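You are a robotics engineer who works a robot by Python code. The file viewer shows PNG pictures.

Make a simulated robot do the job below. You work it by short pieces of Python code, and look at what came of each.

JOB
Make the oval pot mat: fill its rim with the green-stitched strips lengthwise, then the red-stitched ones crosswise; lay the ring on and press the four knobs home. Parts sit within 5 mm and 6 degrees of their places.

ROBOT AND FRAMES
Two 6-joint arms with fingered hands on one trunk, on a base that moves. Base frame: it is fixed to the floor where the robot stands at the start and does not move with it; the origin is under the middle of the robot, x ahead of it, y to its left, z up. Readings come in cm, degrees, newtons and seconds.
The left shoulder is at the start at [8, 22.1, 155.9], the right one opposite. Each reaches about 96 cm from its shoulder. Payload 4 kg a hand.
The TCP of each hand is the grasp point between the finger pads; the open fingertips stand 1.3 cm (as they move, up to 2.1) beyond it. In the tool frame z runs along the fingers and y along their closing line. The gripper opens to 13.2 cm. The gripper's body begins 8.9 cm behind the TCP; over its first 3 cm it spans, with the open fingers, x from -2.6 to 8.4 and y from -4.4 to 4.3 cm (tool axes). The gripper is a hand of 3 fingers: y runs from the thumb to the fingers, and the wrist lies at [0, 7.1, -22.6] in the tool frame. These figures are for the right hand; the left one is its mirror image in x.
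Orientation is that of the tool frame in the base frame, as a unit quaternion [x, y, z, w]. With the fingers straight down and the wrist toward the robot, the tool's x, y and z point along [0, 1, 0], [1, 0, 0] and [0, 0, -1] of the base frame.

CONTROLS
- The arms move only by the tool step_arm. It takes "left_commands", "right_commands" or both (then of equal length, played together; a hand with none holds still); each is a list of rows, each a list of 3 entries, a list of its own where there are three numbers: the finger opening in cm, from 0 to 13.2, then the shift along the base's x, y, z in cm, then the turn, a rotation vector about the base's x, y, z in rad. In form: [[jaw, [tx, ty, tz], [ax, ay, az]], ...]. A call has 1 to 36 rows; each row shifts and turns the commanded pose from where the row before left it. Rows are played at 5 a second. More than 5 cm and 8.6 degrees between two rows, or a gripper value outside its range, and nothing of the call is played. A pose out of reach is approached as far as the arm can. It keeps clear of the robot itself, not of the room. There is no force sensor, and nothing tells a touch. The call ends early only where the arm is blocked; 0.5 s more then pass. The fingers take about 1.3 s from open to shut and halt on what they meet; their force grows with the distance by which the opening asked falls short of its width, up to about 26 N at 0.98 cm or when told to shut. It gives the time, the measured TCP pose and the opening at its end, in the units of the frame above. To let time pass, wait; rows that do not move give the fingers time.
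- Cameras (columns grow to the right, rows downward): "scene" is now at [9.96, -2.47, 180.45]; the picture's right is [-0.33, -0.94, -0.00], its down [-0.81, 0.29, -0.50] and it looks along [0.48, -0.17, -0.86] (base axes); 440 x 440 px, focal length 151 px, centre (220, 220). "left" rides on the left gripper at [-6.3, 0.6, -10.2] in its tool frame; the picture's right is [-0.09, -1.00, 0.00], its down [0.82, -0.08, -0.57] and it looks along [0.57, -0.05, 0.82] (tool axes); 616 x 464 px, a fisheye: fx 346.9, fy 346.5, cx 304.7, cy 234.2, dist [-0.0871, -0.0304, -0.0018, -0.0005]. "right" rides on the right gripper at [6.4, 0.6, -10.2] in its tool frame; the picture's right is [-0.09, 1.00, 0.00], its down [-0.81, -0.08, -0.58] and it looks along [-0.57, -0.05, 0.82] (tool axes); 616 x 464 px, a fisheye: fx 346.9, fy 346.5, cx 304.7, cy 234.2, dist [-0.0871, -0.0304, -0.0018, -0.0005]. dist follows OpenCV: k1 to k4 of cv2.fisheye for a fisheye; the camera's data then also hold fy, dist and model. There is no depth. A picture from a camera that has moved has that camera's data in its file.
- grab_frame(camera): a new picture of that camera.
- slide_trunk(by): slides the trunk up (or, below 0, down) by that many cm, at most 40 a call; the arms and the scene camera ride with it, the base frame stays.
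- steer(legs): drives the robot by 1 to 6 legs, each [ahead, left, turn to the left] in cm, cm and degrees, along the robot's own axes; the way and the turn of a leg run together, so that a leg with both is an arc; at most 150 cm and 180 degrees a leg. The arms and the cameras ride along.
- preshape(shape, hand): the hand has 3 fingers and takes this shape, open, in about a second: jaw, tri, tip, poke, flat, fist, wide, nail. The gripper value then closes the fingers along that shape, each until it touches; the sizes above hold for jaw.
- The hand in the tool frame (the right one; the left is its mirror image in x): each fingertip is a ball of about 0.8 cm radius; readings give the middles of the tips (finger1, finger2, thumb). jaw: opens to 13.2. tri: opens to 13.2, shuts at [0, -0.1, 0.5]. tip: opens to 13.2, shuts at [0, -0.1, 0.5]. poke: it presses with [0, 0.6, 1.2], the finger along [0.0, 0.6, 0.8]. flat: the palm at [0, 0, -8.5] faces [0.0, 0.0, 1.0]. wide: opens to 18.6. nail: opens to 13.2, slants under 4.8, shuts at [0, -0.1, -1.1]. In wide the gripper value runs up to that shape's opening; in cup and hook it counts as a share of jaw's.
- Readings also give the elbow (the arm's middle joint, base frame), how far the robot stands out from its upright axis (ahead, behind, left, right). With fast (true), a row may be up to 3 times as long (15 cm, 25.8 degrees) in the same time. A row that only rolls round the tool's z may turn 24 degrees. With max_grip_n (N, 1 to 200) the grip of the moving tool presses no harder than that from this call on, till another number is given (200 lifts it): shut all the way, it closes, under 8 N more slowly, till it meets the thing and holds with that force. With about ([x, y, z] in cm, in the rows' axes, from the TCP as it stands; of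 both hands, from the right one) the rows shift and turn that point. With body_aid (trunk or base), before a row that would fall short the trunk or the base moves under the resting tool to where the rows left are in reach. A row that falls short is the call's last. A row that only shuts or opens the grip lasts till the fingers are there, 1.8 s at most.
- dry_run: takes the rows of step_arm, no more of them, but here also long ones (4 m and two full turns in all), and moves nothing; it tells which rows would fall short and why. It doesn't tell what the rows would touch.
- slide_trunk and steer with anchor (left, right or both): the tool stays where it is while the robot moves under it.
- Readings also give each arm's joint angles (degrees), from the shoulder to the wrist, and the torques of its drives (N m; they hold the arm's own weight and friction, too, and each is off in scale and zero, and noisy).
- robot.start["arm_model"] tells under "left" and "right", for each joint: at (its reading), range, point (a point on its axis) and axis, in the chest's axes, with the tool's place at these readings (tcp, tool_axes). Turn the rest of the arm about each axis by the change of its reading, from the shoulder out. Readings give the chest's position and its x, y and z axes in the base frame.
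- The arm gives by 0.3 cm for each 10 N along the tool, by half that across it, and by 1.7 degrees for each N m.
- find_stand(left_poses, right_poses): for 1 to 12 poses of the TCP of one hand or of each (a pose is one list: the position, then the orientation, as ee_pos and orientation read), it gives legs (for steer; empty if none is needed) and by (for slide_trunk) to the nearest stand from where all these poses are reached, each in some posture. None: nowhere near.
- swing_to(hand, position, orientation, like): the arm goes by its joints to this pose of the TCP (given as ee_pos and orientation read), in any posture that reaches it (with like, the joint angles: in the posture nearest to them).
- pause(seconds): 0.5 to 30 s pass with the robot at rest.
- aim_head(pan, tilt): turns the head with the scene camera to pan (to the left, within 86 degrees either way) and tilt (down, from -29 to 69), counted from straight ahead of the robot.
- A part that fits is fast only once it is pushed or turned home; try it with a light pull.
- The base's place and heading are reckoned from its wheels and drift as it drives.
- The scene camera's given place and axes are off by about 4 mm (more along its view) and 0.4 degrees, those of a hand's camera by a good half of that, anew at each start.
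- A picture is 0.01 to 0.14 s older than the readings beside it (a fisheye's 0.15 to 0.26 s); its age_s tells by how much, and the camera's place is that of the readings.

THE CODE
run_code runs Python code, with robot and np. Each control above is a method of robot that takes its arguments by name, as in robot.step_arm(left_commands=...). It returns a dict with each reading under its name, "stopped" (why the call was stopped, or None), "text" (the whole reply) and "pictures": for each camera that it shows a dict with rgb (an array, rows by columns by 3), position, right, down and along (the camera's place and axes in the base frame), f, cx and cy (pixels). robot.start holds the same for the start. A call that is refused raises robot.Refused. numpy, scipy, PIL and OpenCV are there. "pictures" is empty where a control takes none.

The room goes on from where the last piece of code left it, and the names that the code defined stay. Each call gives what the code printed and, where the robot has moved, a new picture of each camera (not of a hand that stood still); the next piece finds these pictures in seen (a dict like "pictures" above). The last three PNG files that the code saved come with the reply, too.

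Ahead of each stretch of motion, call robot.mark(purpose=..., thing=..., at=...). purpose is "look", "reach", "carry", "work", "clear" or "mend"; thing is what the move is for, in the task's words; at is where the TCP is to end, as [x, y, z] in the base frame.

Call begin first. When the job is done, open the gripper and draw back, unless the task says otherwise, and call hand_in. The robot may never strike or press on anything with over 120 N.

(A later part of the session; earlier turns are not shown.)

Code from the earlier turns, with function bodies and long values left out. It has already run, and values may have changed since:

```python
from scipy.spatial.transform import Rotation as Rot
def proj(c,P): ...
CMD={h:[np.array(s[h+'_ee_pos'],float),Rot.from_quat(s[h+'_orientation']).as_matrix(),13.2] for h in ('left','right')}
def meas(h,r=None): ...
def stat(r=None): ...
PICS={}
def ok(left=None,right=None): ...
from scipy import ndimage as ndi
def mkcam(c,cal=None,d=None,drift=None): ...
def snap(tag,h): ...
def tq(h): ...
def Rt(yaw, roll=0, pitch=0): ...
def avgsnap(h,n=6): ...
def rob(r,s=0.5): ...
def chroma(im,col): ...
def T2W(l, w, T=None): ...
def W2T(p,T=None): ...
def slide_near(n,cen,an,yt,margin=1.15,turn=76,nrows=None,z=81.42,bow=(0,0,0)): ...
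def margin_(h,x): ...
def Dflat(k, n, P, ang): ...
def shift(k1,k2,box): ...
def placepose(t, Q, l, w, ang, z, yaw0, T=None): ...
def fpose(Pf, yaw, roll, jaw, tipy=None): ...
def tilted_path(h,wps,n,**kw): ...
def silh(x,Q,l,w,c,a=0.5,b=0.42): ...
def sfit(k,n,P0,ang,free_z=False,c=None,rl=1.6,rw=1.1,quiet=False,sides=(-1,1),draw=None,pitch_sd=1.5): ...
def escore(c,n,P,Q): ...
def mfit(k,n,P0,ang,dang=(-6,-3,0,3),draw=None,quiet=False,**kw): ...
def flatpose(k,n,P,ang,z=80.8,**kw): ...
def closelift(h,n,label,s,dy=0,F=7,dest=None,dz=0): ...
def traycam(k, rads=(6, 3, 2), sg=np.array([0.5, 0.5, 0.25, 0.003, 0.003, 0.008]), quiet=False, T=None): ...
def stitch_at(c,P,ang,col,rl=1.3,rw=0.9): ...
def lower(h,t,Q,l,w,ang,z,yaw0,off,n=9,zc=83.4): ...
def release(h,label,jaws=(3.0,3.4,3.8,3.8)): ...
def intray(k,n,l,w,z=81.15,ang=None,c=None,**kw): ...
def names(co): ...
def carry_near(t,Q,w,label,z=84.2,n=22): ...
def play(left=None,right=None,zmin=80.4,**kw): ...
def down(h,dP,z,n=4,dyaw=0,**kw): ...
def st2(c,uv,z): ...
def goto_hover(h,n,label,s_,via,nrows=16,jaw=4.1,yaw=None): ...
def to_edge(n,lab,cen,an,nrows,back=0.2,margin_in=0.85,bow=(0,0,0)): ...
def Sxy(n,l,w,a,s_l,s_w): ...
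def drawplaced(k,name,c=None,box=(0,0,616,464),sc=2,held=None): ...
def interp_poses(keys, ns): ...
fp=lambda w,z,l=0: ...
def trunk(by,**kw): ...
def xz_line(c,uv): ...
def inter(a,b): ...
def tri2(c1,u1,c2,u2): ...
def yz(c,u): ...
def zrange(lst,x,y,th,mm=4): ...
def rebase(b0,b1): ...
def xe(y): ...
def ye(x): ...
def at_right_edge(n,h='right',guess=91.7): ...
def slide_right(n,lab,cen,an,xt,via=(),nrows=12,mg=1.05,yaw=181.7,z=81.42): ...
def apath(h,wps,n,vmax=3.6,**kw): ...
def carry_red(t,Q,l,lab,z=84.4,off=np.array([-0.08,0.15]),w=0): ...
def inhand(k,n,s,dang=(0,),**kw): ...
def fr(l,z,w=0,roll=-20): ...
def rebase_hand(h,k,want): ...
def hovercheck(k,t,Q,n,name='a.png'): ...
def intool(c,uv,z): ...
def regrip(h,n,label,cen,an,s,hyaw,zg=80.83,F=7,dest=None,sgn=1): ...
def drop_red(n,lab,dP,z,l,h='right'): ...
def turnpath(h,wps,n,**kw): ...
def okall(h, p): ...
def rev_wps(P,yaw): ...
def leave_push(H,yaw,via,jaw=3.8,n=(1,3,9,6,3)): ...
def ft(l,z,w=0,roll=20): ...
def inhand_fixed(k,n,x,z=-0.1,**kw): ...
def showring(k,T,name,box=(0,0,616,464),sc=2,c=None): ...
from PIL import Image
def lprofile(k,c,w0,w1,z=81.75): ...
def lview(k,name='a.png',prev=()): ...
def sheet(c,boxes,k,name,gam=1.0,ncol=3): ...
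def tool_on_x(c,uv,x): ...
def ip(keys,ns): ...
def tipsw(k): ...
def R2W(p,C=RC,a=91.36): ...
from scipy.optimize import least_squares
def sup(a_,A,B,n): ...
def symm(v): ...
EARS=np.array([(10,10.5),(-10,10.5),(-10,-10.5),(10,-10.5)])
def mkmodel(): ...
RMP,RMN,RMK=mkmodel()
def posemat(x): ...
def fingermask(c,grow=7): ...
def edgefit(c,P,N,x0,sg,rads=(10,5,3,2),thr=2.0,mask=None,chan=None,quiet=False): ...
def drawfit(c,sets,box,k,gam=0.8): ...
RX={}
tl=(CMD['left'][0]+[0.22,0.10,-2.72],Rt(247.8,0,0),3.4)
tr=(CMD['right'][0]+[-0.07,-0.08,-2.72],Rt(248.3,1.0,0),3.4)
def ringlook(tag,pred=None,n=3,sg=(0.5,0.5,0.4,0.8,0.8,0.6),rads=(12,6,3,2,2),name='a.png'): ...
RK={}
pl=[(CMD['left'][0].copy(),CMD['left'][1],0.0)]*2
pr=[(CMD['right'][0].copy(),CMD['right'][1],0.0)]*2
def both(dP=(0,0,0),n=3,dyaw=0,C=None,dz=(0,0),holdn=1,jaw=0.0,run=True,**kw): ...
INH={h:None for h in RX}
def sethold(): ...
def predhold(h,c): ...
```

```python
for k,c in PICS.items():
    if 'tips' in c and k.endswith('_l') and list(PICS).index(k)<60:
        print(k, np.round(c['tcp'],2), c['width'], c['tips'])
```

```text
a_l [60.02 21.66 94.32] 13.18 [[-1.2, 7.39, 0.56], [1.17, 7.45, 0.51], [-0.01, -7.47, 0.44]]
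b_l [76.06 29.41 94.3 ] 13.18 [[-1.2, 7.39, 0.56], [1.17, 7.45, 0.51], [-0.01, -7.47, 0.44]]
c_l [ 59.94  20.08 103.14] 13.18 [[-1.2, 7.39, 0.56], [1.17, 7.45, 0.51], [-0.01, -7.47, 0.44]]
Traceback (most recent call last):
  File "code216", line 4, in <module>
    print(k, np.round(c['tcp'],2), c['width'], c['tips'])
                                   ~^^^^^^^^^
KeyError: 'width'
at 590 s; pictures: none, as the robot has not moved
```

```python
for k,c in PICS.items():
    if 'tips' in c and k.endswith('_l') and list(PICS).index(k)<62:
        print(k, np.round(c['tcp'],2), c.get('width'), c['tips'])
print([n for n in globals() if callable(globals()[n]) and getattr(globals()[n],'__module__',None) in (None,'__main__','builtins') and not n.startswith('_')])
```

```text
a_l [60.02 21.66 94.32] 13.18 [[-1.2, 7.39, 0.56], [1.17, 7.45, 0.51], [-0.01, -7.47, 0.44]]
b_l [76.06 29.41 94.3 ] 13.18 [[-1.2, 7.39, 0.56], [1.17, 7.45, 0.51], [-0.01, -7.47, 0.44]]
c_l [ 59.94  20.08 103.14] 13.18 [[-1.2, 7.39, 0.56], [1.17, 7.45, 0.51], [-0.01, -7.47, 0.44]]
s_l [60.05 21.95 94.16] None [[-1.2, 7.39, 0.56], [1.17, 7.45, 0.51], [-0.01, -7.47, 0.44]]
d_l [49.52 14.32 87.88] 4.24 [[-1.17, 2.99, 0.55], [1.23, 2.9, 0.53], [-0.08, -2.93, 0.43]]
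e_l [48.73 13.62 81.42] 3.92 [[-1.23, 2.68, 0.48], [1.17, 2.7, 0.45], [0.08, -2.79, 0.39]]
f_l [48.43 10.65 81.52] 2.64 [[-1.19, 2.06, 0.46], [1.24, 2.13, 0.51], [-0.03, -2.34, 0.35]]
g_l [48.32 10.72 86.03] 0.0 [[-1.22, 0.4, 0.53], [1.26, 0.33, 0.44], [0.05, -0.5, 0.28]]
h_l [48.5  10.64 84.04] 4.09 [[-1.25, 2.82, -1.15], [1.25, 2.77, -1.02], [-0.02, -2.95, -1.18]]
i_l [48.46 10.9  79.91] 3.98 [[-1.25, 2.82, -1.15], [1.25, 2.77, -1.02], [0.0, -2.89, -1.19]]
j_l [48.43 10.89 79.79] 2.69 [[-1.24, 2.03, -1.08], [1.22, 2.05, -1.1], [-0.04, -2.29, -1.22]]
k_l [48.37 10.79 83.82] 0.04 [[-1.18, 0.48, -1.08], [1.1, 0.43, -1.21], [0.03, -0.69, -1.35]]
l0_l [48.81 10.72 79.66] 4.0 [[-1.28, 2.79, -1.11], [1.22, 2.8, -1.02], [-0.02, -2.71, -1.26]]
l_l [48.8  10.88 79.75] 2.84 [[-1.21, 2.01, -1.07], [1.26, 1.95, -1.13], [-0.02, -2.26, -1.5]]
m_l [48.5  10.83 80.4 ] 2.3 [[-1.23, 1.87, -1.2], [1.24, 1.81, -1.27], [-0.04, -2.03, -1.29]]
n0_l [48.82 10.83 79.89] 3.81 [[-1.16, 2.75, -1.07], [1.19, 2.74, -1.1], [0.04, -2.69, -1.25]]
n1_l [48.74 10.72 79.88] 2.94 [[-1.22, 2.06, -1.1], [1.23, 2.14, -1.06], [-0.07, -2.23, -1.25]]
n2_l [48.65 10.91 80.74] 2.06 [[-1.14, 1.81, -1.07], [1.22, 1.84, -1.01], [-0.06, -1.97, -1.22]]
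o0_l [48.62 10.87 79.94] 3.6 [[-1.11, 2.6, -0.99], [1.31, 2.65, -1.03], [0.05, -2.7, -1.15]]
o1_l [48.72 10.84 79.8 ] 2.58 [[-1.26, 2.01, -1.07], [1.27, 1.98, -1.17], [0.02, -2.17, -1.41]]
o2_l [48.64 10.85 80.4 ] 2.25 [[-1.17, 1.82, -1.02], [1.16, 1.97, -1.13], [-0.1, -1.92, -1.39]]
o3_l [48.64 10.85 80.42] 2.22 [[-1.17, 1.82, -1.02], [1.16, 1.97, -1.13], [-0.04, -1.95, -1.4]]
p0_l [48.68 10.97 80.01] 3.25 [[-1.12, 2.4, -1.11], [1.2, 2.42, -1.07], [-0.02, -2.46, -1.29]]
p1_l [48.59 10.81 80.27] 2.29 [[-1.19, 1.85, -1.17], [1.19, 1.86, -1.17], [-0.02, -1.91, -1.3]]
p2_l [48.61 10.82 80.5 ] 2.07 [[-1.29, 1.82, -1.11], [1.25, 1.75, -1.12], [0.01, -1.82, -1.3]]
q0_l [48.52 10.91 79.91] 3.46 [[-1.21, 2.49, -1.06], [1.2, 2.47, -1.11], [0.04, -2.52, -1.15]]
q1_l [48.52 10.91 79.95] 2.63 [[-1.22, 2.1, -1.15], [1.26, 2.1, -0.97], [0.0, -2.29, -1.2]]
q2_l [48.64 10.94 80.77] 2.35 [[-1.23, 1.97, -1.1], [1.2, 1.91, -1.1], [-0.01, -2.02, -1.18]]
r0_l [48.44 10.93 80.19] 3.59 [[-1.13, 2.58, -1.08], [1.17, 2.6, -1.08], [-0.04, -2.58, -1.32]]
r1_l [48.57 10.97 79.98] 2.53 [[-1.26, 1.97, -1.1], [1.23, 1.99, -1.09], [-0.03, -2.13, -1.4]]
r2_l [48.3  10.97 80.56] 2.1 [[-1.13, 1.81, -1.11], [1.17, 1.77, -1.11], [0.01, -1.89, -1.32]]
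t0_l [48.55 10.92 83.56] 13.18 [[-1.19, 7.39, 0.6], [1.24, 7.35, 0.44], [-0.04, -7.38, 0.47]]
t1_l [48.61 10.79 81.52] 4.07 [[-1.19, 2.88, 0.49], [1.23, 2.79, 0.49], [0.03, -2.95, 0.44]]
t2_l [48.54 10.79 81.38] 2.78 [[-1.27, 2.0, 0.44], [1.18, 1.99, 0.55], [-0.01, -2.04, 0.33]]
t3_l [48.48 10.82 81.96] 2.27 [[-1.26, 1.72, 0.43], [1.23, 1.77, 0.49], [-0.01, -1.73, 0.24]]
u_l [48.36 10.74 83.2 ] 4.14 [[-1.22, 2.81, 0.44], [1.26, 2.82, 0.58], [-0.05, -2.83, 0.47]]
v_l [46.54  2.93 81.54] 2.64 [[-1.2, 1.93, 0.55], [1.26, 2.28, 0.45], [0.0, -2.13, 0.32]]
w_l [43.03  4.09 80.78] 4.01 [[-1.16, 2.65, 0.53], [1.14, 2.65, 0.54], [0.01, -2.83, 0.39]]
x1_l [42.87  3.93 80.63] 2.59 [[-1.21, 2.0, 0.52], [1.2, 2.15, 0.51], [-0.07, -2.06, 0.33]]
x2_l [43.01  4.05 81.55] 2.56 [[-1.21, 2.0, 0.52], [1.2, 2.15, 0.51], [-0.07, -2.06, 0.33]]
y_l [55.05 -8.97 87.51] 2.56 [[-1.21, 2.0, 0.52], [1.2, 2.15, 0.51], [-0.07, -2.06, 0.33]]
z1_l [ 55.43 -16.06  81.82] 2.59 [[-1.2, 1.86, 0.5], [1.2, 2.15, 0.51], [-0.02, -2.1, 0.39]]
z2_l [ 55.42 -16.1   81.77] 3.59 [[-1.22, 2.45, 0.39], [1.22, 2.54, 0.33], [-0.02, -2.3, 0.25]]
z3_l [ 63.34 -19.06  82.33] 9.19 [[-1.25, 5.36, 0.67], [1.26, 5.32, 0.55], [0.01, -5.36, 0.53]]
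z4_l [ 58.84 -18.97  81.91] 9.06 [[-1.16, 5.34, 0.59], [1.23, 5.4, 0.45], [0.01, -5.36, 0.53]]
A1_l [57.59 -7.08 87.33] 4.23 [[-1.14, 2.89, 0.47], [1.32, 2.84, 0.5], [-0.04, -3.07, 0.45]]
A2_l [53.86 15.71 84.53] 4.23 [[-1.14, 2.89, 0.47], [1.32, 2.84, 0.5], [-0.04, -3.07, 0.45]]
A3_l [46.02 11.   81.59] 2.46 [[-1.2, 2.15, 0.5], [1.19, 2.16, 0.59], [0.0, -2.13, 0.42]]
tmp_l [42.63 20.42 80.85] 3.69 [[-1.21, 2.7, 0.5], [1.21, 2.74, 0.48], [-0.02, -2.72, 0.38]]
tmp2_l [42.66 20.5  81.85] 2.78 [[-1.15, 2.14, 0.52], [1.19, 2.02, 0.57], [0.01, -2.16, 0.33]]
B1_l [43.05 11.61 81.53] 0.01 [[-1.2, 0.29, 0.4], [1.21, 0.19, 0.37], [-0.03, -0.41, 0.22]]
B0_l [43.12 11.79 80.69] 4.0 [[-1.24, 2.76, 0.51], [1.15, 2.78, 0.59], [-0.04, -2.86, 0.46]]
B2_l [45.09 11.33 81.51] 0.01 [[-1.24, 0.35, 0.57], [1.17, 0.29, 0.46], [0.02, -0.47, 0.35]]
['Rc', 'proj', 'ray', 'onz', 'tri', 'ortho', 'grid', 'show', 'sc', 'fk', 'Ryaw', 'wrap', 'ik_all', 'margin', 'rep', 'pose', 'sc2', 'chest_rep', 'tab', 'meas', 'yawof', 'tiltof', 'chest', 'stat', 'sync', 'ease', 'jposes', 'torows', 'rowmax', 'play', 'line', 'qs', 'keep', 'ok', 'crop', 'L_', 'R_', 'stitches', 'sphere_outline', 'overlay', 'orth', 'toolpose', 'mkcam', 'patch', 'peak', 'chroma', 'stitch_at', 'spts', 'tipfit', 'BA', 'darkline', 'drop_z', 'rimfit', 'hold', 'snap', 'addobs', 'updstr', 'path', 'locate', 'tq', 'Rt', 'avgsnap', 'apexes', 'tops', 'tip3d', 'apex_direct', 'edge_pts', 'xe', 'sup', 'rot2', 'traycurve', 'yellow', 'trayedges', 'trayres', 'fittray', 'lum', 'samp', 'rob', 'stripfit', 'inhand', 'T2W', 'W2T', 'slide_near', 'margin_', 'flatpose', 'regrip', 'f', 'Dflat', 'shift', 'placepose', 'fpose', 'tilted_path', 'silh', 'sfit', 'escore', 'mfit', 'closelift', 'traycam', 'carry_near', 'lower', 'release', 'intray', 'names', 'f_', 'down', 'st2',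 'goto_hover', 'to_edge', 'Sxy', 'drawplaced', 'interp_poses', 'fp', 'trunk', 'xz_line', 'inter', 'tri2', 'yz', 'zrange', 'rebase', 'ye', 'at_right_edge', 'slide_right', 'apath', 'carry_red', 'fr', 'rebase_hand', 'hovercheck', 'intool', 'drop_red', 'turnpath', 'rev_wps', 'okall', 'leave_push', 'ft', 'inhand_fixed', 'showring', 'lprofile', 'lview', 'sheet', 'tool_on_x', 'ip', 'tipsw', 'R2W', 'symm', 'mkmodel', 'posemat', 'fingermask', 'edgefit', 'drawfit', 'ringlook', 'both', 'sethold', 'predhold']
at 590 s; pictures: none, as the robot has not moved
```

```python
supr=sup
for k,x0 in (('V2_l',[85.02,-17.3,80.8]),('V3_l',[85.02,-17.3,80.7]),('V4_l',[85.02,-17.3,80.7]),('V5_l',[85.02,-17.3,80.7]),('V6_l',[84.6,-17.3,82.1]),('V7_l',[85.45,-17.3,80.8])):
    c=mkcam(PICS[k]); x,inf=edgefit(c,RMP,RMN,x0+[0,0,91.2],(0.5,0.5,0.4,1,1,0.8),rads=(12,6,3,2,2))
    print(k,'tips in ring',((tipsw(k)-x[:3])@posemat(x)).round(2).tolist())
for h in ('left','right'):
    k='W6_'+h[0]; c=mkcam(PICS[k]); x,inf=edgefit(c,RMP,RMN,[85.6,-17.0,80.8,0,0,90.7],(0.5,0.5,0.4,1,1,0.8),rads=(12,6,3,2,2)); RX[h]=x
    print(k,'tips in ring',((tipsw(k)-x[:3])@posemat(x)).round(2).tolist())
```

```text
fit [ 84.94 -17.27  80.72   0.    -0.    91.23] sd [0.01 0.02 0.   0.05 0.04 0.03] n 483 mad 0.10
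V2_l tips in ring [[-7.33, 1.14, 1.83], [-7.31, -1.27, 1.72], [7.55, 0.1, 1.76]]
fit [ 84.93 -17.17  80.7    0.07   0.16  91.29] sd [0.01 0.02 0.   0.05 0.04 0.04] n 485 mad 0.12
V3_l tips in ring [[-8.15, 2.07, 0.62], [-8.09, -0.28, 0.74], [8.42, 0.85, 0.65]]
fit [ 85.07 -17.18  80.79  -0.15   0.08  91.17] sd [0.01 0.02 0.   0.05 0.04 0.04] n 436 mad 0.10
V4_l tips in ring [[-8.38, 2.14, 0.0], [-8.43, -0.36, -0.02], [8.38, 0.98, 0.07]]
fit [ 85.21 -17.2   80.75  -0.21  -0.03  91.08] sd [0.01 0.02 0.   0.04 0.04 0.04] n 447 mad 0.11
V5_l tips in ring [[-8.6, 2.12, 0.04], [-8.74, -0.46, 0.08], [8.39, 0.95, -0.04]]
fit [ 84.54 -17.1   82.25  -0.     0.93  90.92] sd [0.01 0.03 0.   0.07 0.05 0.05] n 418 mad 0.13
V6_l tips in ring [[-8.43, 2.07, -0.06], [-8.44, -0.45, -0.16], [8.5, 0.87, 0.13]]
fit [ 85.44 -17.06  80.93  -0.15   0.02  90.79] sd [0.01 0.02 0.   0.05 0.04 0.03] n 500 mad 0.12
V7_l tips in ring [[-7.45, 1.79, 1.67], [-7.44, -0.49, 1.57], [6.65, 0.7, 1.45]]
fit [ 85.6  -16.77  80.64  -0.2   -0.04  91.21] sd [0.02 0.   0.02 0.07 0.13 0.06] n 292 mad 0.17
W6_l tips in ring [[3.32, 12.15, 1.44], [5.47, 11.17, 1.52], [5.23, 13.53, 1.62]]
fit [ 85.58 -16.73  80.81   0.03   0.03  91.35] sd [0.01 0.01 0.02 0.04 0.09 0.05] n 370 mad 0.17
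W6_r tips in ring [[-3.88, -13.96, 1.52], [-6.09, -13.15, 1.55], [-4.41, -11.99, 1.6]]
at 590 s; pictures: none, as the robot has not moved
```

```python
import linecache, re
src=None
for fn,v in list(linecache.cache.items()):
    if len(v)>2:
        t=''.join(v[2]); m=re.search(r'^def sup\(A.*?(?=^\S)',t,re.S|re.M)
        if m: src=m.group(0)
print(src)
if src: exec(src)
robot.mark(purpose='mend', thing='ring', at=[85.6,-15.8,80.6])
trunk(4)
GP=np.array([85.68,-15.78])
p1=apath('left',[(np.array([87.2,-11.5,86.5]),205,6.0),(np.r_[GP,84.0],180.8,13.2)],9,vmax=4.0)
p1=[(P,R,j) for P,R,j in p1]
p2=ip([p1[-1],(np.r_[GP,81.4],Rt(180.8,0.3,0),14.7),(np.r_[GP,81.4],Rt(180.8,0.3,0),14.7)],[3,1])
pl=p1+p2
pr=apath('right',[(np.array([70,-38,90.5]),244,3.0),(np.array([56.8,-41,90.5]),240,4.0)],10,vmax=4.0)
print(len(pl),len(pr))
if ok(left=pl,right=pr):
    play(left=pl,right=pr,max_grip_n=200); stat()
    k=snap('X3','left'); c=mkcam(PICS[k]); x,inf=edgefit(c,RMP,RMN,[85.59,-16.75,80.75,0,0,91.3],(0.5,0.5,0.4,1,1,0.8),rads=(12,6,3,2,2))
    print('tips in ring',((tipsw(k)-x[:3])@posemat(x)).round(2).tolist()); tq('left')
```

```text
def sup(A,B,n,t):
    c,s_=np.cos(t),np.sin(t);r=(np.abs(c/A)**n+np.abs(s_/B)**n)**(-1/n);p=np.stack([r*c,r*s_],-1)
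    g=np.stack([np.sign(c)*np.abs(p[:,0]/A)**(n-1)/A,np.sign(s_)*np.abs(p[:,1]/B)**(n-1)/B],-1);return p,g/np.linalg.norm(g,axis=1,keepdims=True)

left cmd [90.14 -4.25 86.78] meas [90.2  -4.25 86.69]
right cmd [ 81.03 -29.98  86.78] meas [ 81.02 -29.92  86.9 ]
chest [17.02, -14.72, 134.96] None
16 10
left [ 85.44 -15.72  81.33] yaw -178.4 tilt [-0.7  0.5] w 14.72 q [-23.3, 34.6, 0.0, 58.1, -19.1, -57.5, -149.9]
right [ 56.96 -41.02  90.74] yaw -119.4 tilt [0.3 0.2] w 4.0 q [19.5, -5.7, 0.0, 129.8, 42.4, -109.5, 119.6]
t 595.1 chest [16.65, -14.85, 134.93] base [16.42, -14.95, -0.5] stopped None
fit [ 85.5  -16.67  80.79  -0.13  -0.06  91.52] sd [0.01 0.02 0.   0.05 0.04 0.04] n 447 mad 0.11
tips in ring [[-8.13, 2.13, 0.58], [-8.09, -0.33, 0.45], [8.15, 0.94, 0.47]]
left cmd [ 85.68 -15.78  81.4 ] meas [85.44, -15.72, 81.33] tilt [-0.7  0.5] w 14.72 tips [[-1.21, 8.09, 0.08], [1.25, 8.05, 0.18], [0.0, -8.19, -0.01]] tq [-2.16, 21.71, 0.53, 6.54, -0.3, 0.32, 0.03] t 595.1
at 595 s; pictures: scene, right, left
```

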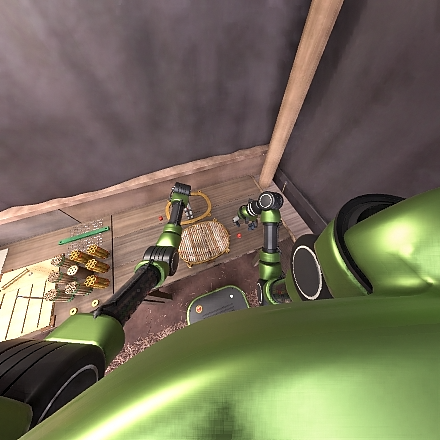

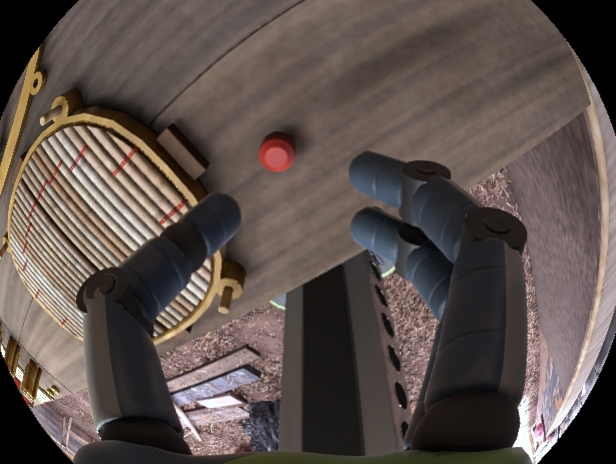

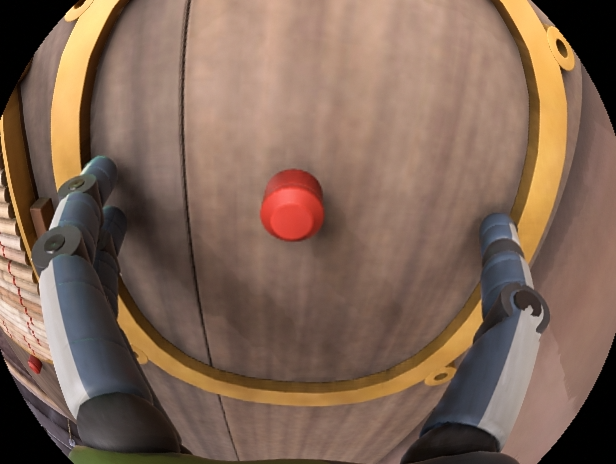

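```python
def edgefit2(c,P,N,CH,x0,sg,rads=(10,5,3,2),thr=2.0,mask=None,quiet=False,extra=None,wts=None):
    im=c['rgb'].astype(np.float32); YS=[im[...,0]-0.6*im[...,2], im[...,1]]
    mask=fingermask(c) if mask is None else mask; x=np.array(x0,float); x0=np.array(x0,float); sg=np.array(sg,float)
    wts=np.ones(len(P)) if wts is None else wts
    def Wof(x,sel=slice(None)):
        p=P[sel] if extra is None else P[sel]+np.tensordot(extra[sel],x[6:],axes=([2],[0]))
        return p@posemat(x).T+x[:3]
    for rad in rads:
        Q=posemat(x); W=Wof(x); front=(W-c['position'])@c['along']>0.35*np.linalg.norm(W-c['position'],axis=1)
        uv=np.nan_to_num(proj(c,W)); t3=np.cross(N@Q.T,Q[:,2]); tv=proj(c,W+0.02*t3)-uv; nv=proj(c,W+0.02*N@Q.T)-uv
        n=np.c_[tv[:,1],-tv[:,0]]; n/=np.linalg.norm(n,axis=1)[:,None]+1e-9; n*=np.sign((n*nv).sum(1))[:,None]
        okk=front&(uv[:,0]>4)&(uv[:,0]<611)&(uv[:,1]>4)&(uv[:,1]<459)&(np.hypot(uv[:,0]-305,uv[:,1]-234)<306)
        okk[okk]&=~mask[uv[okk,1].round().astype(int),uv[okk,0].round().astype(int)]
        s=np.arange(-rad-2,rad+2.01,0.2); pts=np.nan_to_num(uv[:,None]+s[None,:,None]*n[:,None])
        y=np.where((CH==0)[:,None],*[ndi.map_coordinates(Y,[pts[...,1],pts[...,0]],order=1,mode='nearest') for Y in YS])
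        g=-np.gradient(ndi.gaussian_filter1d(y,3.5,axis=1),0.2,axis=1); g[:,np.abs(s)>rad]=0
        j=np.argmax(g*np.exp(-0.5*(s/(1.5*rad))**2),1); j=np.clip(j,1,len(s)-2); ii=np.arange(len(j)); gm=g[ii,j]
        den=g[ii,j-1]-2*gm+g[ii,j+1]; off=np.clip(np.where(den<-1e-6,0.5*(g[ii,j-1]-g[ii,j+1])/np.minimum(den,-1e-6),0),-2,2)
        okk&=(gm>thr)&(np.abs(s[j])<rad-0.25); tg=uv+(s[j]+0.2*off)[:,None]*n
        def f(x): return np.r_[((proj(c,Wof(x,okk))-tg[okk])*n[okk]).sum(1)*wts[okk]/0.6,(x-x0)/sg]
        sol=least_squares(f,x,loss='soft_l1',x_scale=sg); x=sol.x
    r=f(x)[:-len(x)]*0.6; sd=np.sqrt(np.diag(np.linalg.inv(sol.jac.T@sol.jac)))
    if not quiet: print('fit',x.round(2),'sd',sd.round(2),'n',okk.sum(),'mad %.2f'%np.median(np.abs(r)))
    return x,dict(ok=okk,tg=tg,r=r,W=Wof(x))
def traymodel(hp=2.45,doff=0.0):
    m=RMK==1; P=[RMP[m]+doff*RMN[m]];N=[RMN[m]];K=[1]*m.sum()
    m=(RMK>=2)&(RMK<6); P.append(RMP[m]);N.append(RMN[m]);K+=list(RMK[m])
    t=np.radians(np.arange(0,360,15)); u=np.c_[np.cos(t),np.sin(t),0*t]
    for i,e in enumerate(EARS): P.append(np.r_[e,hp]+0.4*u);N.append(u);K+=[10+i]*len(u)
    P=np.vstack(P);N=np.vstack(N);K=np.array(K)
    E=np.zeros((len(P),3,2)); E[K>=10,2,0]=1; E[K==1,:,1]=N[K==1]
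    return P,N,K,E
TMP,TMN,TMK,TME=traymodel()
k=snap('X3','right'); PICS[k]['rgb']=avgsnap('right',6)
ims=[]
for k in ('X3_r','V1_l','W3_r','U4_r'):
    c=mkcam(PICS[k]); x,inf=edgefit2(c,TMP,TMN,(TMK>=10)*1,[60.15,-19.5,82.0,0,0,92.2,0,0],(0.5,0.5,0.3,0.3,0.3,1.2,0.2,0.1),rads=(10,6,4,3,2,2),extra=TME)
    ims.append(drawfit(c,[(inf['W'],'red'),(inf['W'][inf['ok']],'cyan')],{'X3_r':(0,60,300,360),'V1_l':(0,30,300,330),'W3_r':(150,164,450,464),'U4_r':(20,0,320,300)}[k],3))
Image.fromarray(np.vstack([np.hstack(ims[:2]),np.hstack(ims[2:])])).save('a.png')
```

```text
fit [ 60.04 -18.89  82.02   0.15  -0.11  91.48  -0.15   0.05] sd [0.01 0.02 0.02 0.04 0.06 0.06 0.02 0.01] n 367 mad 0.12
fit [ 59.91 -19.19  81.97  -0.16   0.27  91.4   -0.25   0.05] sd [0.02 0.02 0.03 0.1  0.06 0.06 0.02 0.01] n 326 mad 0.17
fit [ 59.94 -19.07  82.09   0.06   0.05  91.4   -0.13   0.02] sd [0.08 0.04 0.05 0.1  0.11 0.15 0.03 0.02] n 172 mad 0.13
fit [ 60.04 -19.29  82.18  -0.94   0.23  91.55  -0.12   0.07] sd [0.01 0.01 0.03 0.06 0.06 0.05 0.03 0.02] n 239 mad 0.18
at 595 s; pictures: a.png
```

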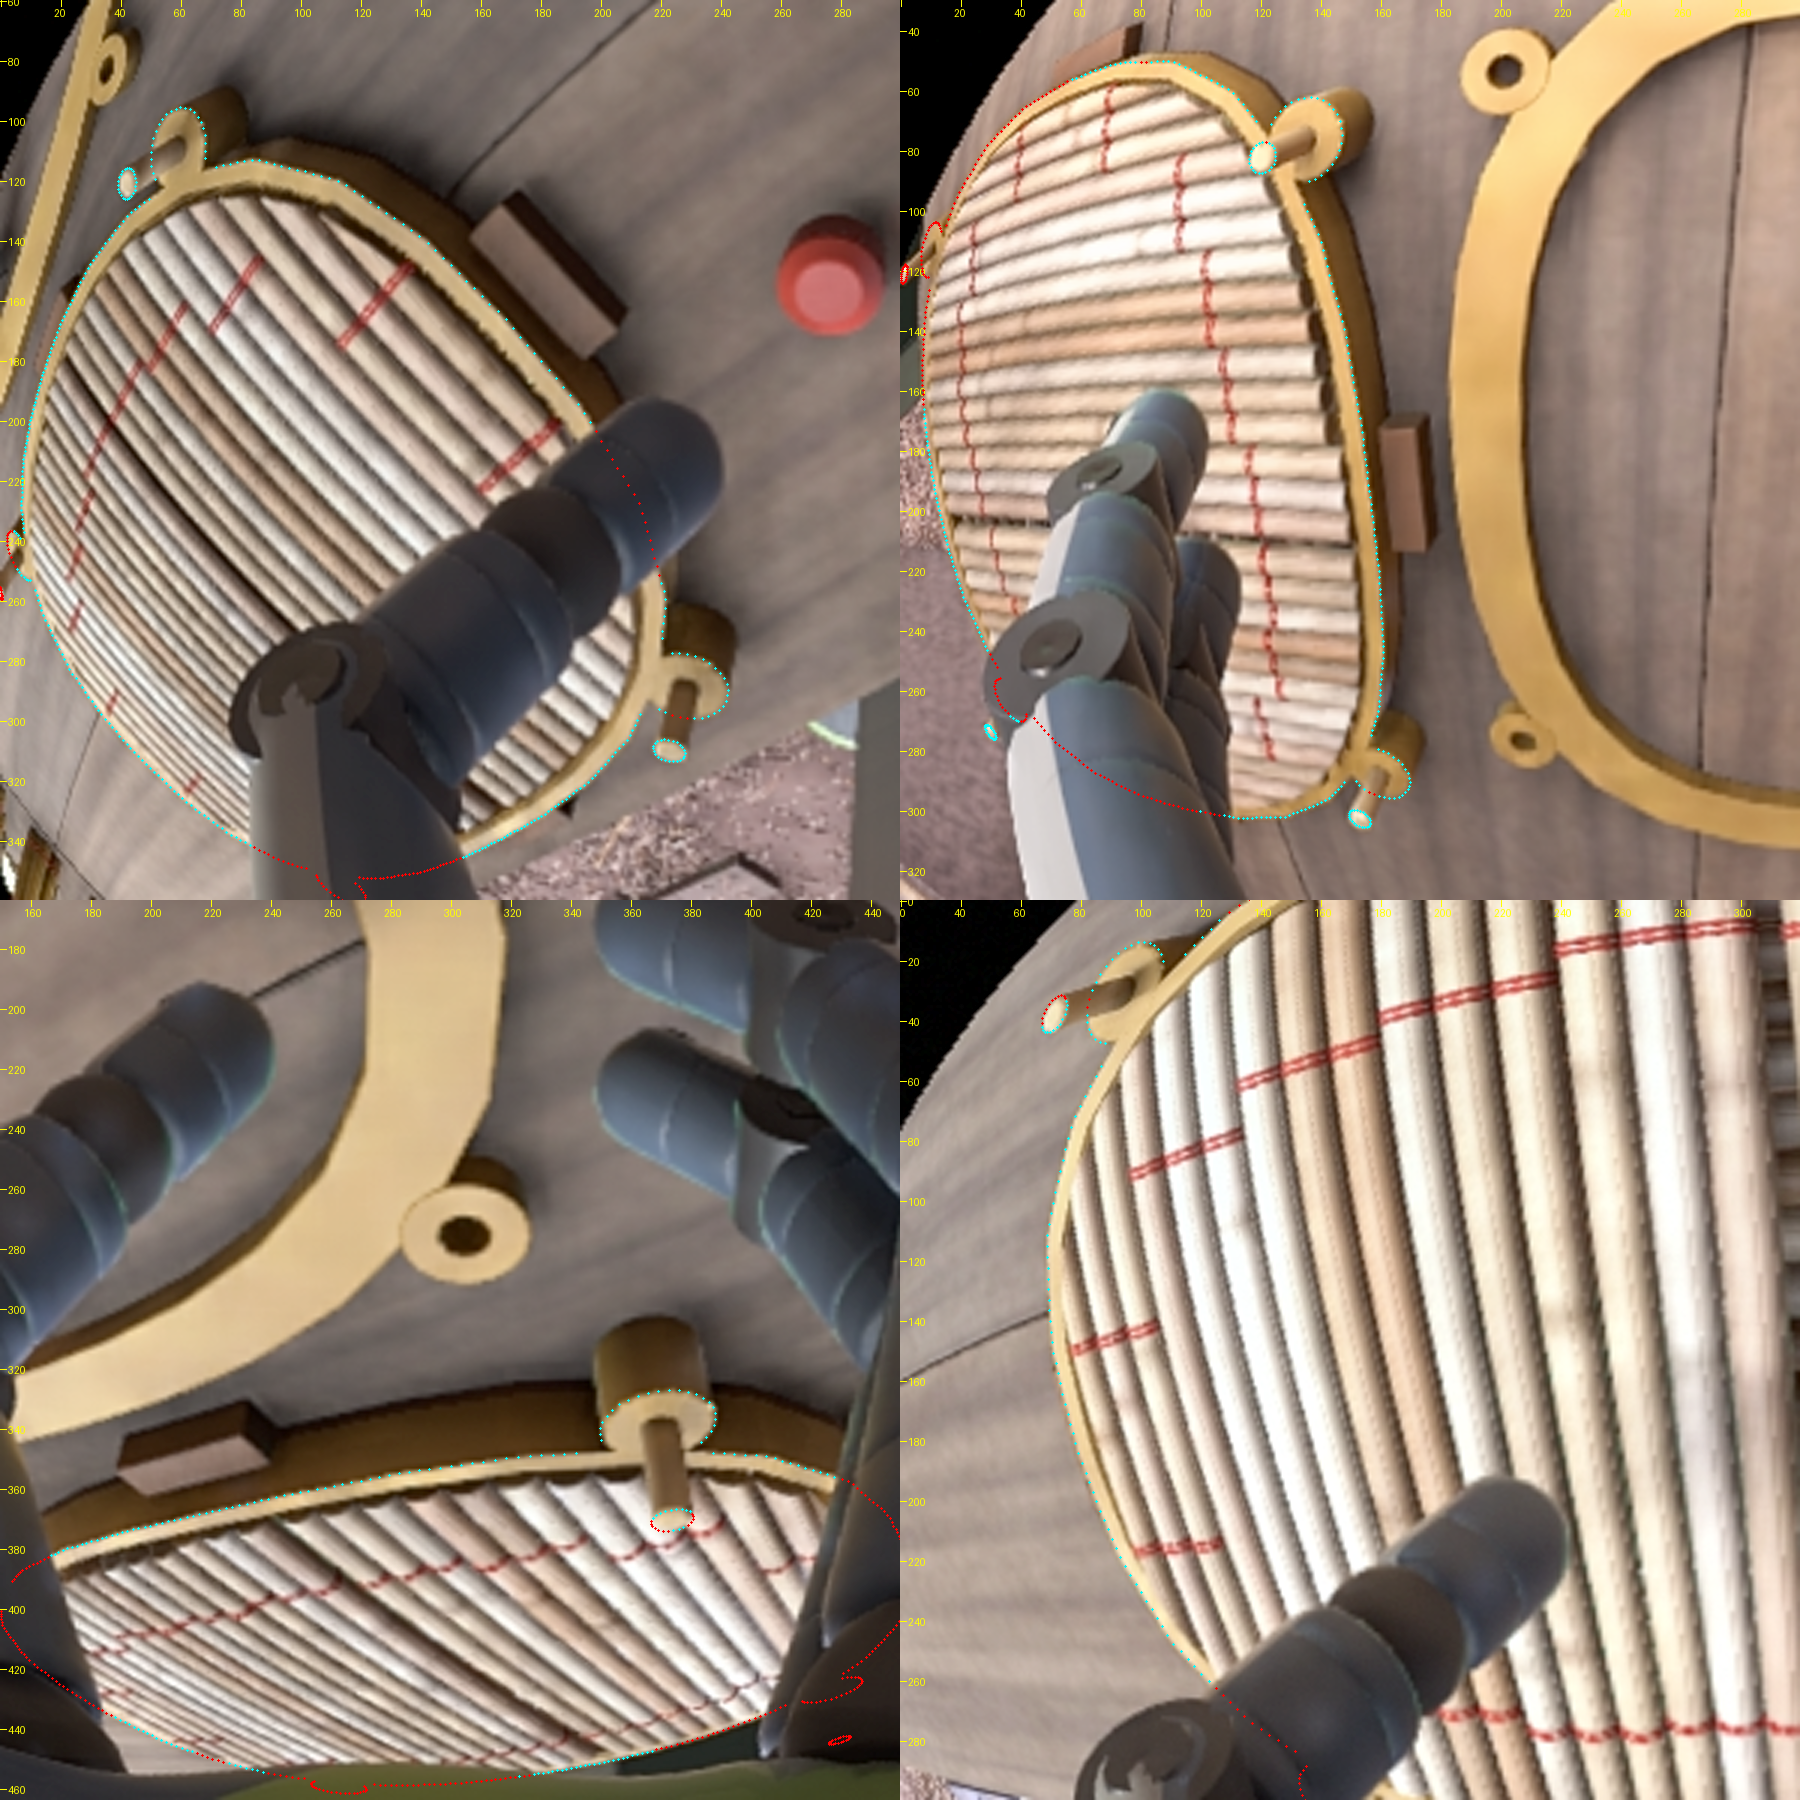

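```python
TMP,TMN,TMK,TME=traymodel(2.3,0.04)
robot.mark(purpose='carry', thing='ring', at=[60.0,-18.2,82.9])
Rr=Rt(180.7,0.3,0); P1=np.array([85.68,-15.78,80.72]); P2=np.array([85.68,-15.78,80.56])
ps=[(P1+[0,0,0.35],Rr,14.9),(P1,Rr,15.2),(P2+[0,0,0.06],Rr,15.7),(P2,Rr,16.2),(P2+[0,0,0.01],Rr,16.8),(P2+[0,0,0.03],Rr,16.8),(P2+[0,0,0.08],Rr,16.8),(P2+[0,0,0.4],Rr,16.8),(P2+[0,0,0.9],Rr,16.8),(P2+[0,0,1.3],Rr,16.8),(P2+[0,0,1.4],Rr,16.8)]
play(left=ps); tq('left')
SER=[]
import time
for i in range(8):
    r=robot.grab_frame(camera='left'); p=r['pictures']['left']; p['cam']='left'; SER.append(p); time.sleep(0.7)
xs=np.array([85.3,-16.67,82.1,0,0,91.4])
for p in SER:
    c=mkcam(p); xs,inf=edgefit(c,RMP,RMN,xs,(0.5,0.5,0.5,1.5,1.5,0.8),rads=(14,6,3,2))
Image.fromarray(np.vstack([np.hstack([p['rgb'] for p in SER[:3]]),np.hstack([p['rgb'] for p in SER[3:8:2]])])).save('a.png')
```

```text
left cmd [ 85.68 -15.78  81.96] meas [85.57, -15.73, 81.71] tilt [-0.7  0.5] w 14.67 tips [[-1.18, 9.48, -0.52], [1.21, 9.52, -0.55], [0.01, -7.46, -0.16]] tq [-1.58, 22.04, 0.5, 6.67, -0.2, 0.38, -0.01] t 598.3
Traceback (most recent call last):
  File "code221", line 13, in <module>
    c=mkcam(p); xs,inf=edgefit(c,RMP,RMN,xs,(0.5,0.5,0.5,1.5,1.5,0.8),rads=(14,6,3,2))
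  File "code20", line 14, in mkcam
    if 'tp' not in c: c['tp']=toolpose(c)
                              ~~~~~~~~^^^
  File "code20", line 10, in toolpose
    h=c['cam'];R2=orth(MR[h].T@Rc(c)).T;R=orth(R2+c['R'])
                                                  ~^^^^^
KeyError: 'R'
at 604 s; pictures: scene, left
```

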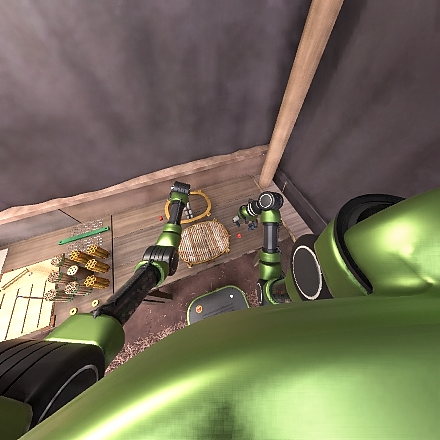

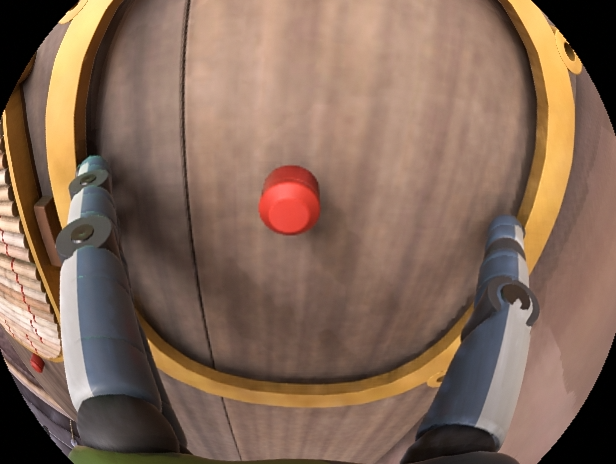

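```python
P_,R_m=meas('left')
xs=np.array([85.3,-16.67,82.1,0,0,91.4])
for p in SER:
    p['R']=R_m; p['tcp']=P_
    c=mkcam(p); xs,inf=edgefit(c,RMP,RMN,xs,(0.5,0.5,0.5,1.5,1.5,0.8),rads=(20,10,6,3,2))
Image.fromarray(np.vstack([np.hstack([p['rgb'] for p in SER[:3]]),np.hstack([p['rgb'] for p in SER[3:8:2]])])).save('a.png')
```

```text
fit [ 84.55 -16.67  82.05   0.71   3.2   91.23] sd [0.01 0.03 0.   0.07 0.05 0.05] n 413 mad 0.16
fit [ 83.21 -10.56  83.23  -5.32  -2.64  93.53] sd [0.04 0.05 0.02 0.16 0.14 0.21] n 172 mad 0.65
fit [ 82.46 -11.08  82.91  -6.22  -3.86  93.83] sd [0.02 0.02 0.01 0.08 0.09 0.09] n 234 mad 0.53
fit [ 82.19 -11.47  83.75  -2.23  -2.48  95.89] sd [0.03 0.02 0.01 0.09 0.12 0.11] n 169 mad 0.74
fit [ 82.36 -11.61  83.21  -3.73  -2.79  95.64] sd [0.03 0.03 0.01 0.1  0.11 0.11] n 199 mad 0.61
fit [ 81.25 -10.59  83.9   -2.61  -5.94 100.44] sd [0.04 0.05 0.02 0.14 0.14 0.22] n 156 mad 0.50
fit [ 82.22 -11.58  83.24  -4.09  -3.27  95.57] sd [0.02 0.03 0.01 0.08 0.1  0.1 ] n 222 mad 0.63
fit [ 81.88 -11.38  84.29   1.34  -5.92  94.99] sd [0.03 0.03 0.02 0.09 0.12 0.13] n 152 mad 0.49
at 604 s; pictures: a.png
```

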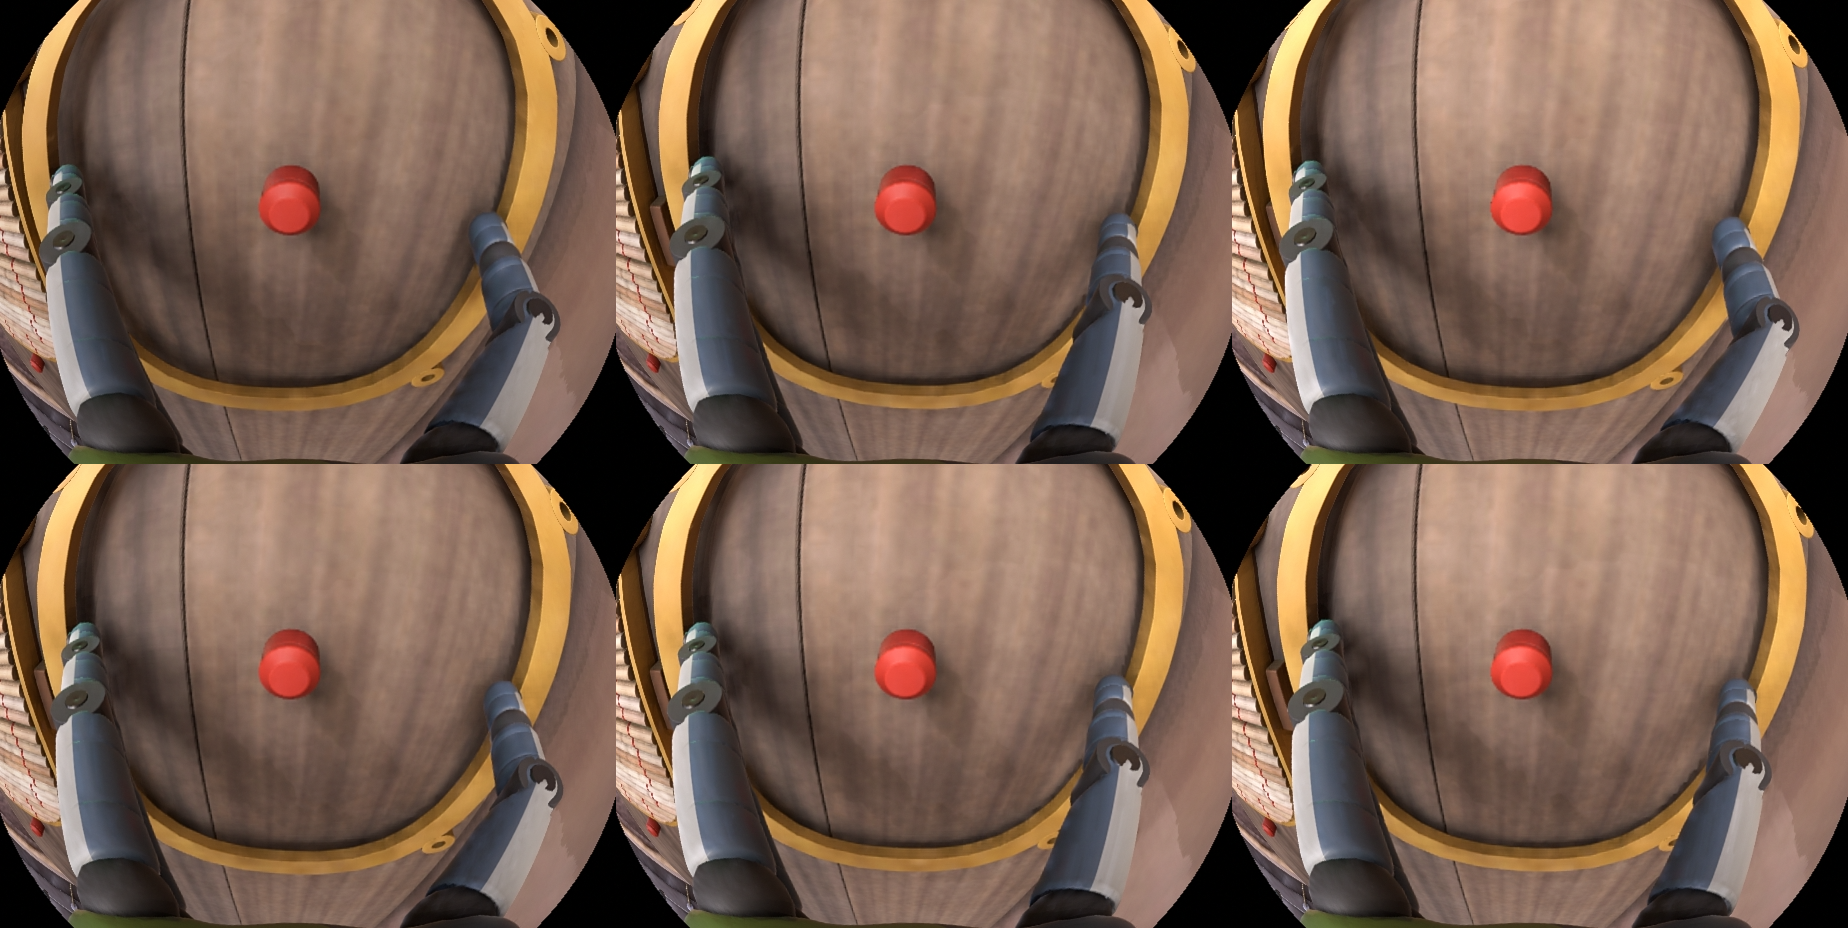

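```python
def fitring(c,x0,starts=((0,0,0),(-0.6,0,0.3),(0.4,0,-0.2)),quiet=False,rads=(12,6,3,2)):
    best=None
    for s in starts:
        x,inf=edgefit(c,RMP,RMN,np.array(x0,float)+np.r_[s,0,0,0],(0.5,0.3,0.4,1.0,2.0,0.6),rads=rads,quiet=True)
        sc_=(np.abs(inf['r'])<0.5).sum()
        if best is None or sc_>best[0]: best=(sc_,x,inf)
    if not quiet: print('ring',best[1].round(2),'inl',best[0])
    return best[1]
def series(n=6,dt=0.6):
    out=[]
    for i in range(n):
        p=robot.grab_frame(camera='left')['pictures']['left']; p['cam']='left'; p['tcp'],p['R']=meas('left'); out.append(p); time.sleep(dt)
    return out
for p in SER: fitring(mkcam(p),[85.3,-16.67,81.9,0,0,91.3])
P,R,_=CMD['left']
play(left=[(P+[0,0,-0.03],R,16.15),(P+[0,0,-0.06],R,16.15)]); tq('left')
SER=series(6,0.6)
for p in SER: fitring(mkcam(p),[85.3,-16.67,81.9,0,0,91.3])
Image.fromarray(np.vstack([np.hstack([p['rgb'] for p in SER[:3]]),np.hstack([p['rgb'] for p in SER[3:6]])])).save('a.png')
```

```text
ring [ 84.55 -16.67  82.05   0.7    3.2   91.23] inl 377
ring [ 85.55 -16.65  81.74   0.73   0.39  91.28] inl 347
ring [ 85.   -16.69  82.02   0.97   1.19  91.22] inl 394
ring [ 85.27 -16.67  81.9    0.79   0.54  91.22] inl 400
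ring [ 85.17 -16.68  81.83   0.88   1.5   91.2 ] inl 389
ring [ 85.32 -16.66  81.73   0.91   1.49  91.27] inl 350
ring [ 84.97 -16.68  82.01   0.88   1.41  91.2 ] inl 402
ring [ 85.68 -16.66  81.7    1.09   0.13  91.28] inl 353
left cmd [ 85.68 -15.78  81.9 ] meas [85.57, -15.77, 81.76] tilt [-0.7  0.5] w 16.19 tips [[-1.17, 8.89, -0.48], [1.19, 8.88, -0.43], [0.0, -9.03, -0.45]] tq [-1.21, 21.92, 0.65, 6.73, -0.14, 0.25, -0.06] t 607.1
ring [ 85.45 -16.12  82.08   3.43  -0.78  93.51] inl 123
ring [ 85.95 -16.39  81.51   2.17  -1.02  92.48] inl 166
ring [ 85.53 -16.3   82.05   3.54  -0.44  93.56] inl 140
ring [ 85.69 -16.2   81.84   2.74  -0.65  92.87] inl 125
ring [ 85.69 -16.17  81.86   2.67  -0.51  92.79] inl 121
ring [ 85.74 -16.42  81.75   3.07  -0.96  93.22] inl 143
at 607 s; pictures: scene, left, a.png
```

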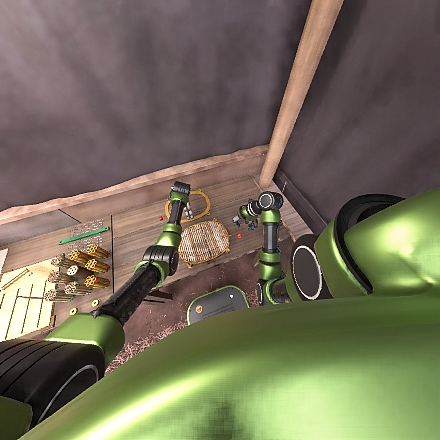

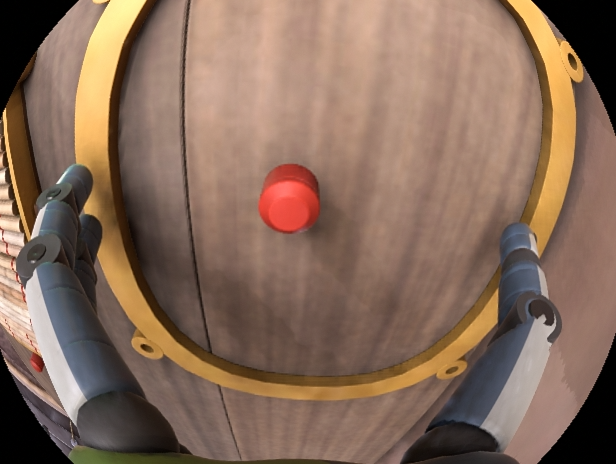

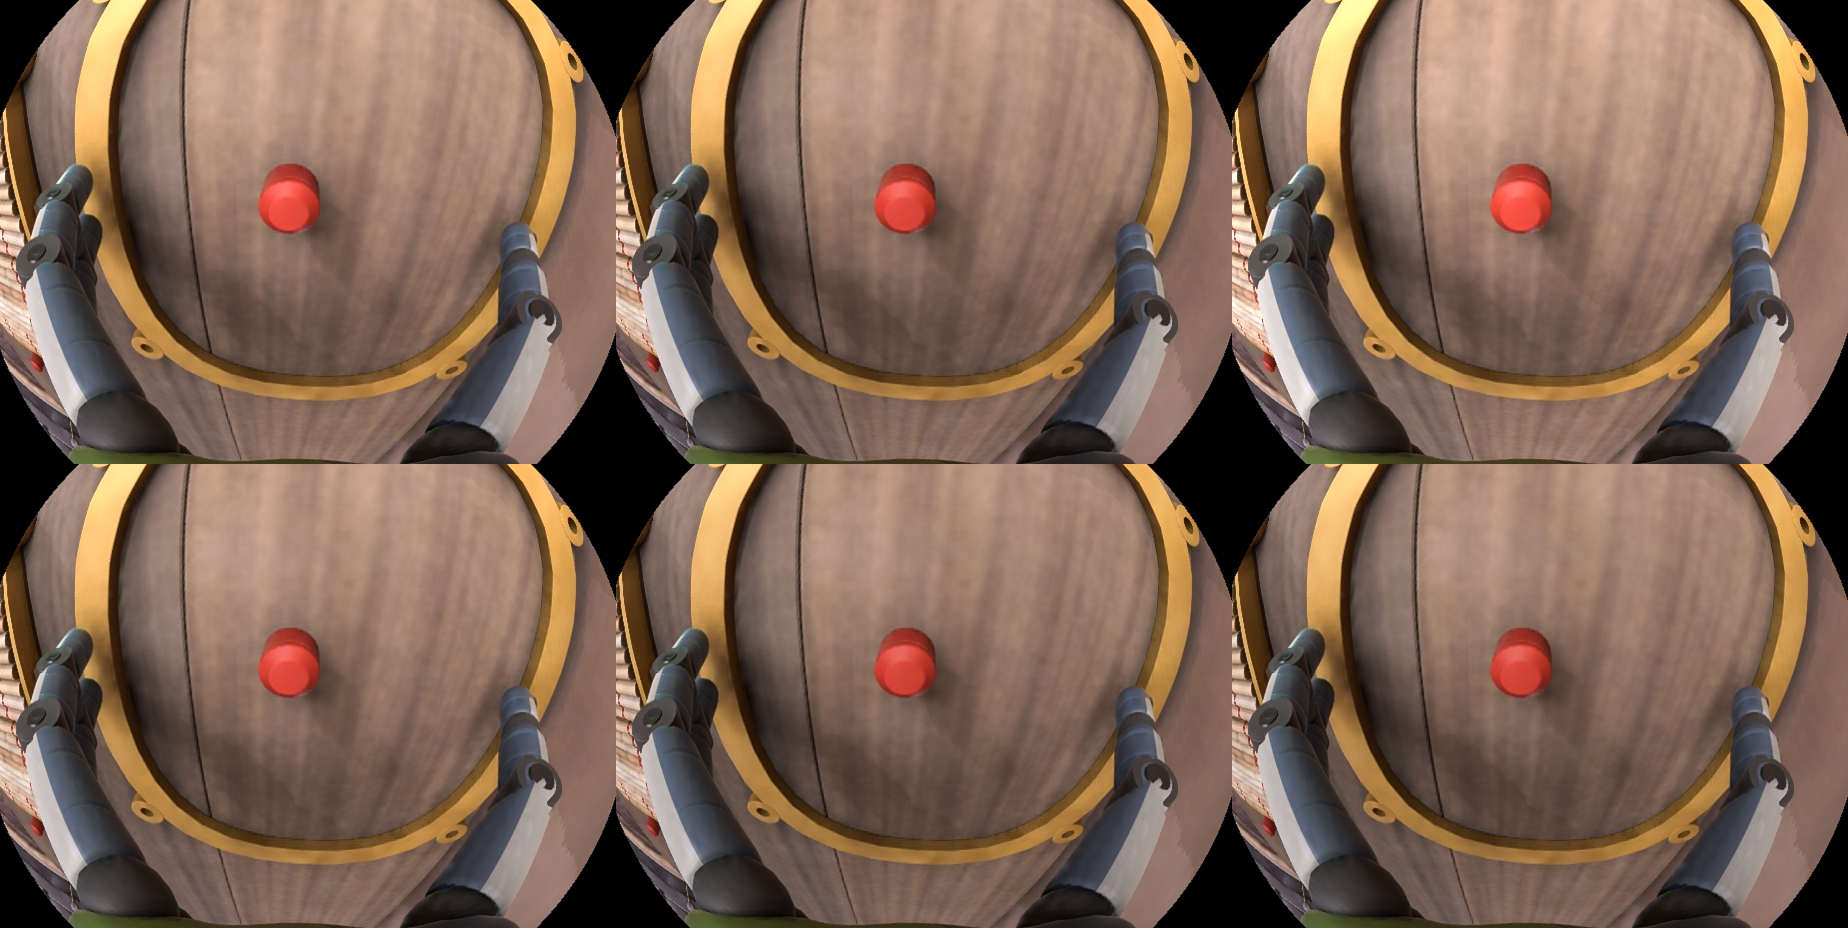

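```python
k=snap('X5','left'); c=mkcam(PICS[k])
x=fitring(c,[86.5,-16.7,80.8,0,0,91.3],starts=((0,0,0),(-0.4,0,0),(0.4,0,0)))
print('tips in ring',((tipsw(k)-x[:3])@posemat(x)).round(2).tolist(), c['tcp'].round(2), CMD['left'][0])
Image.fromarray(drawfit(c,[(RMP@posemat(x).T+x[:3],'cyan')],(0,0,616,464),2)).save('a.png')
```

```text
ring [ 86.86 -16.65  80.82  -0.03   0.03  89.95] inl 538
tips in ring [[-10.23, 1.84, 1.64], [-10.18, -0.52, 1.57], [7.71, 1.03, 1.41]] [ 85.54 -15.8   81.88] [ 85.68 -15.78  81.9 ]
at 607 s; pictures: a.png
```

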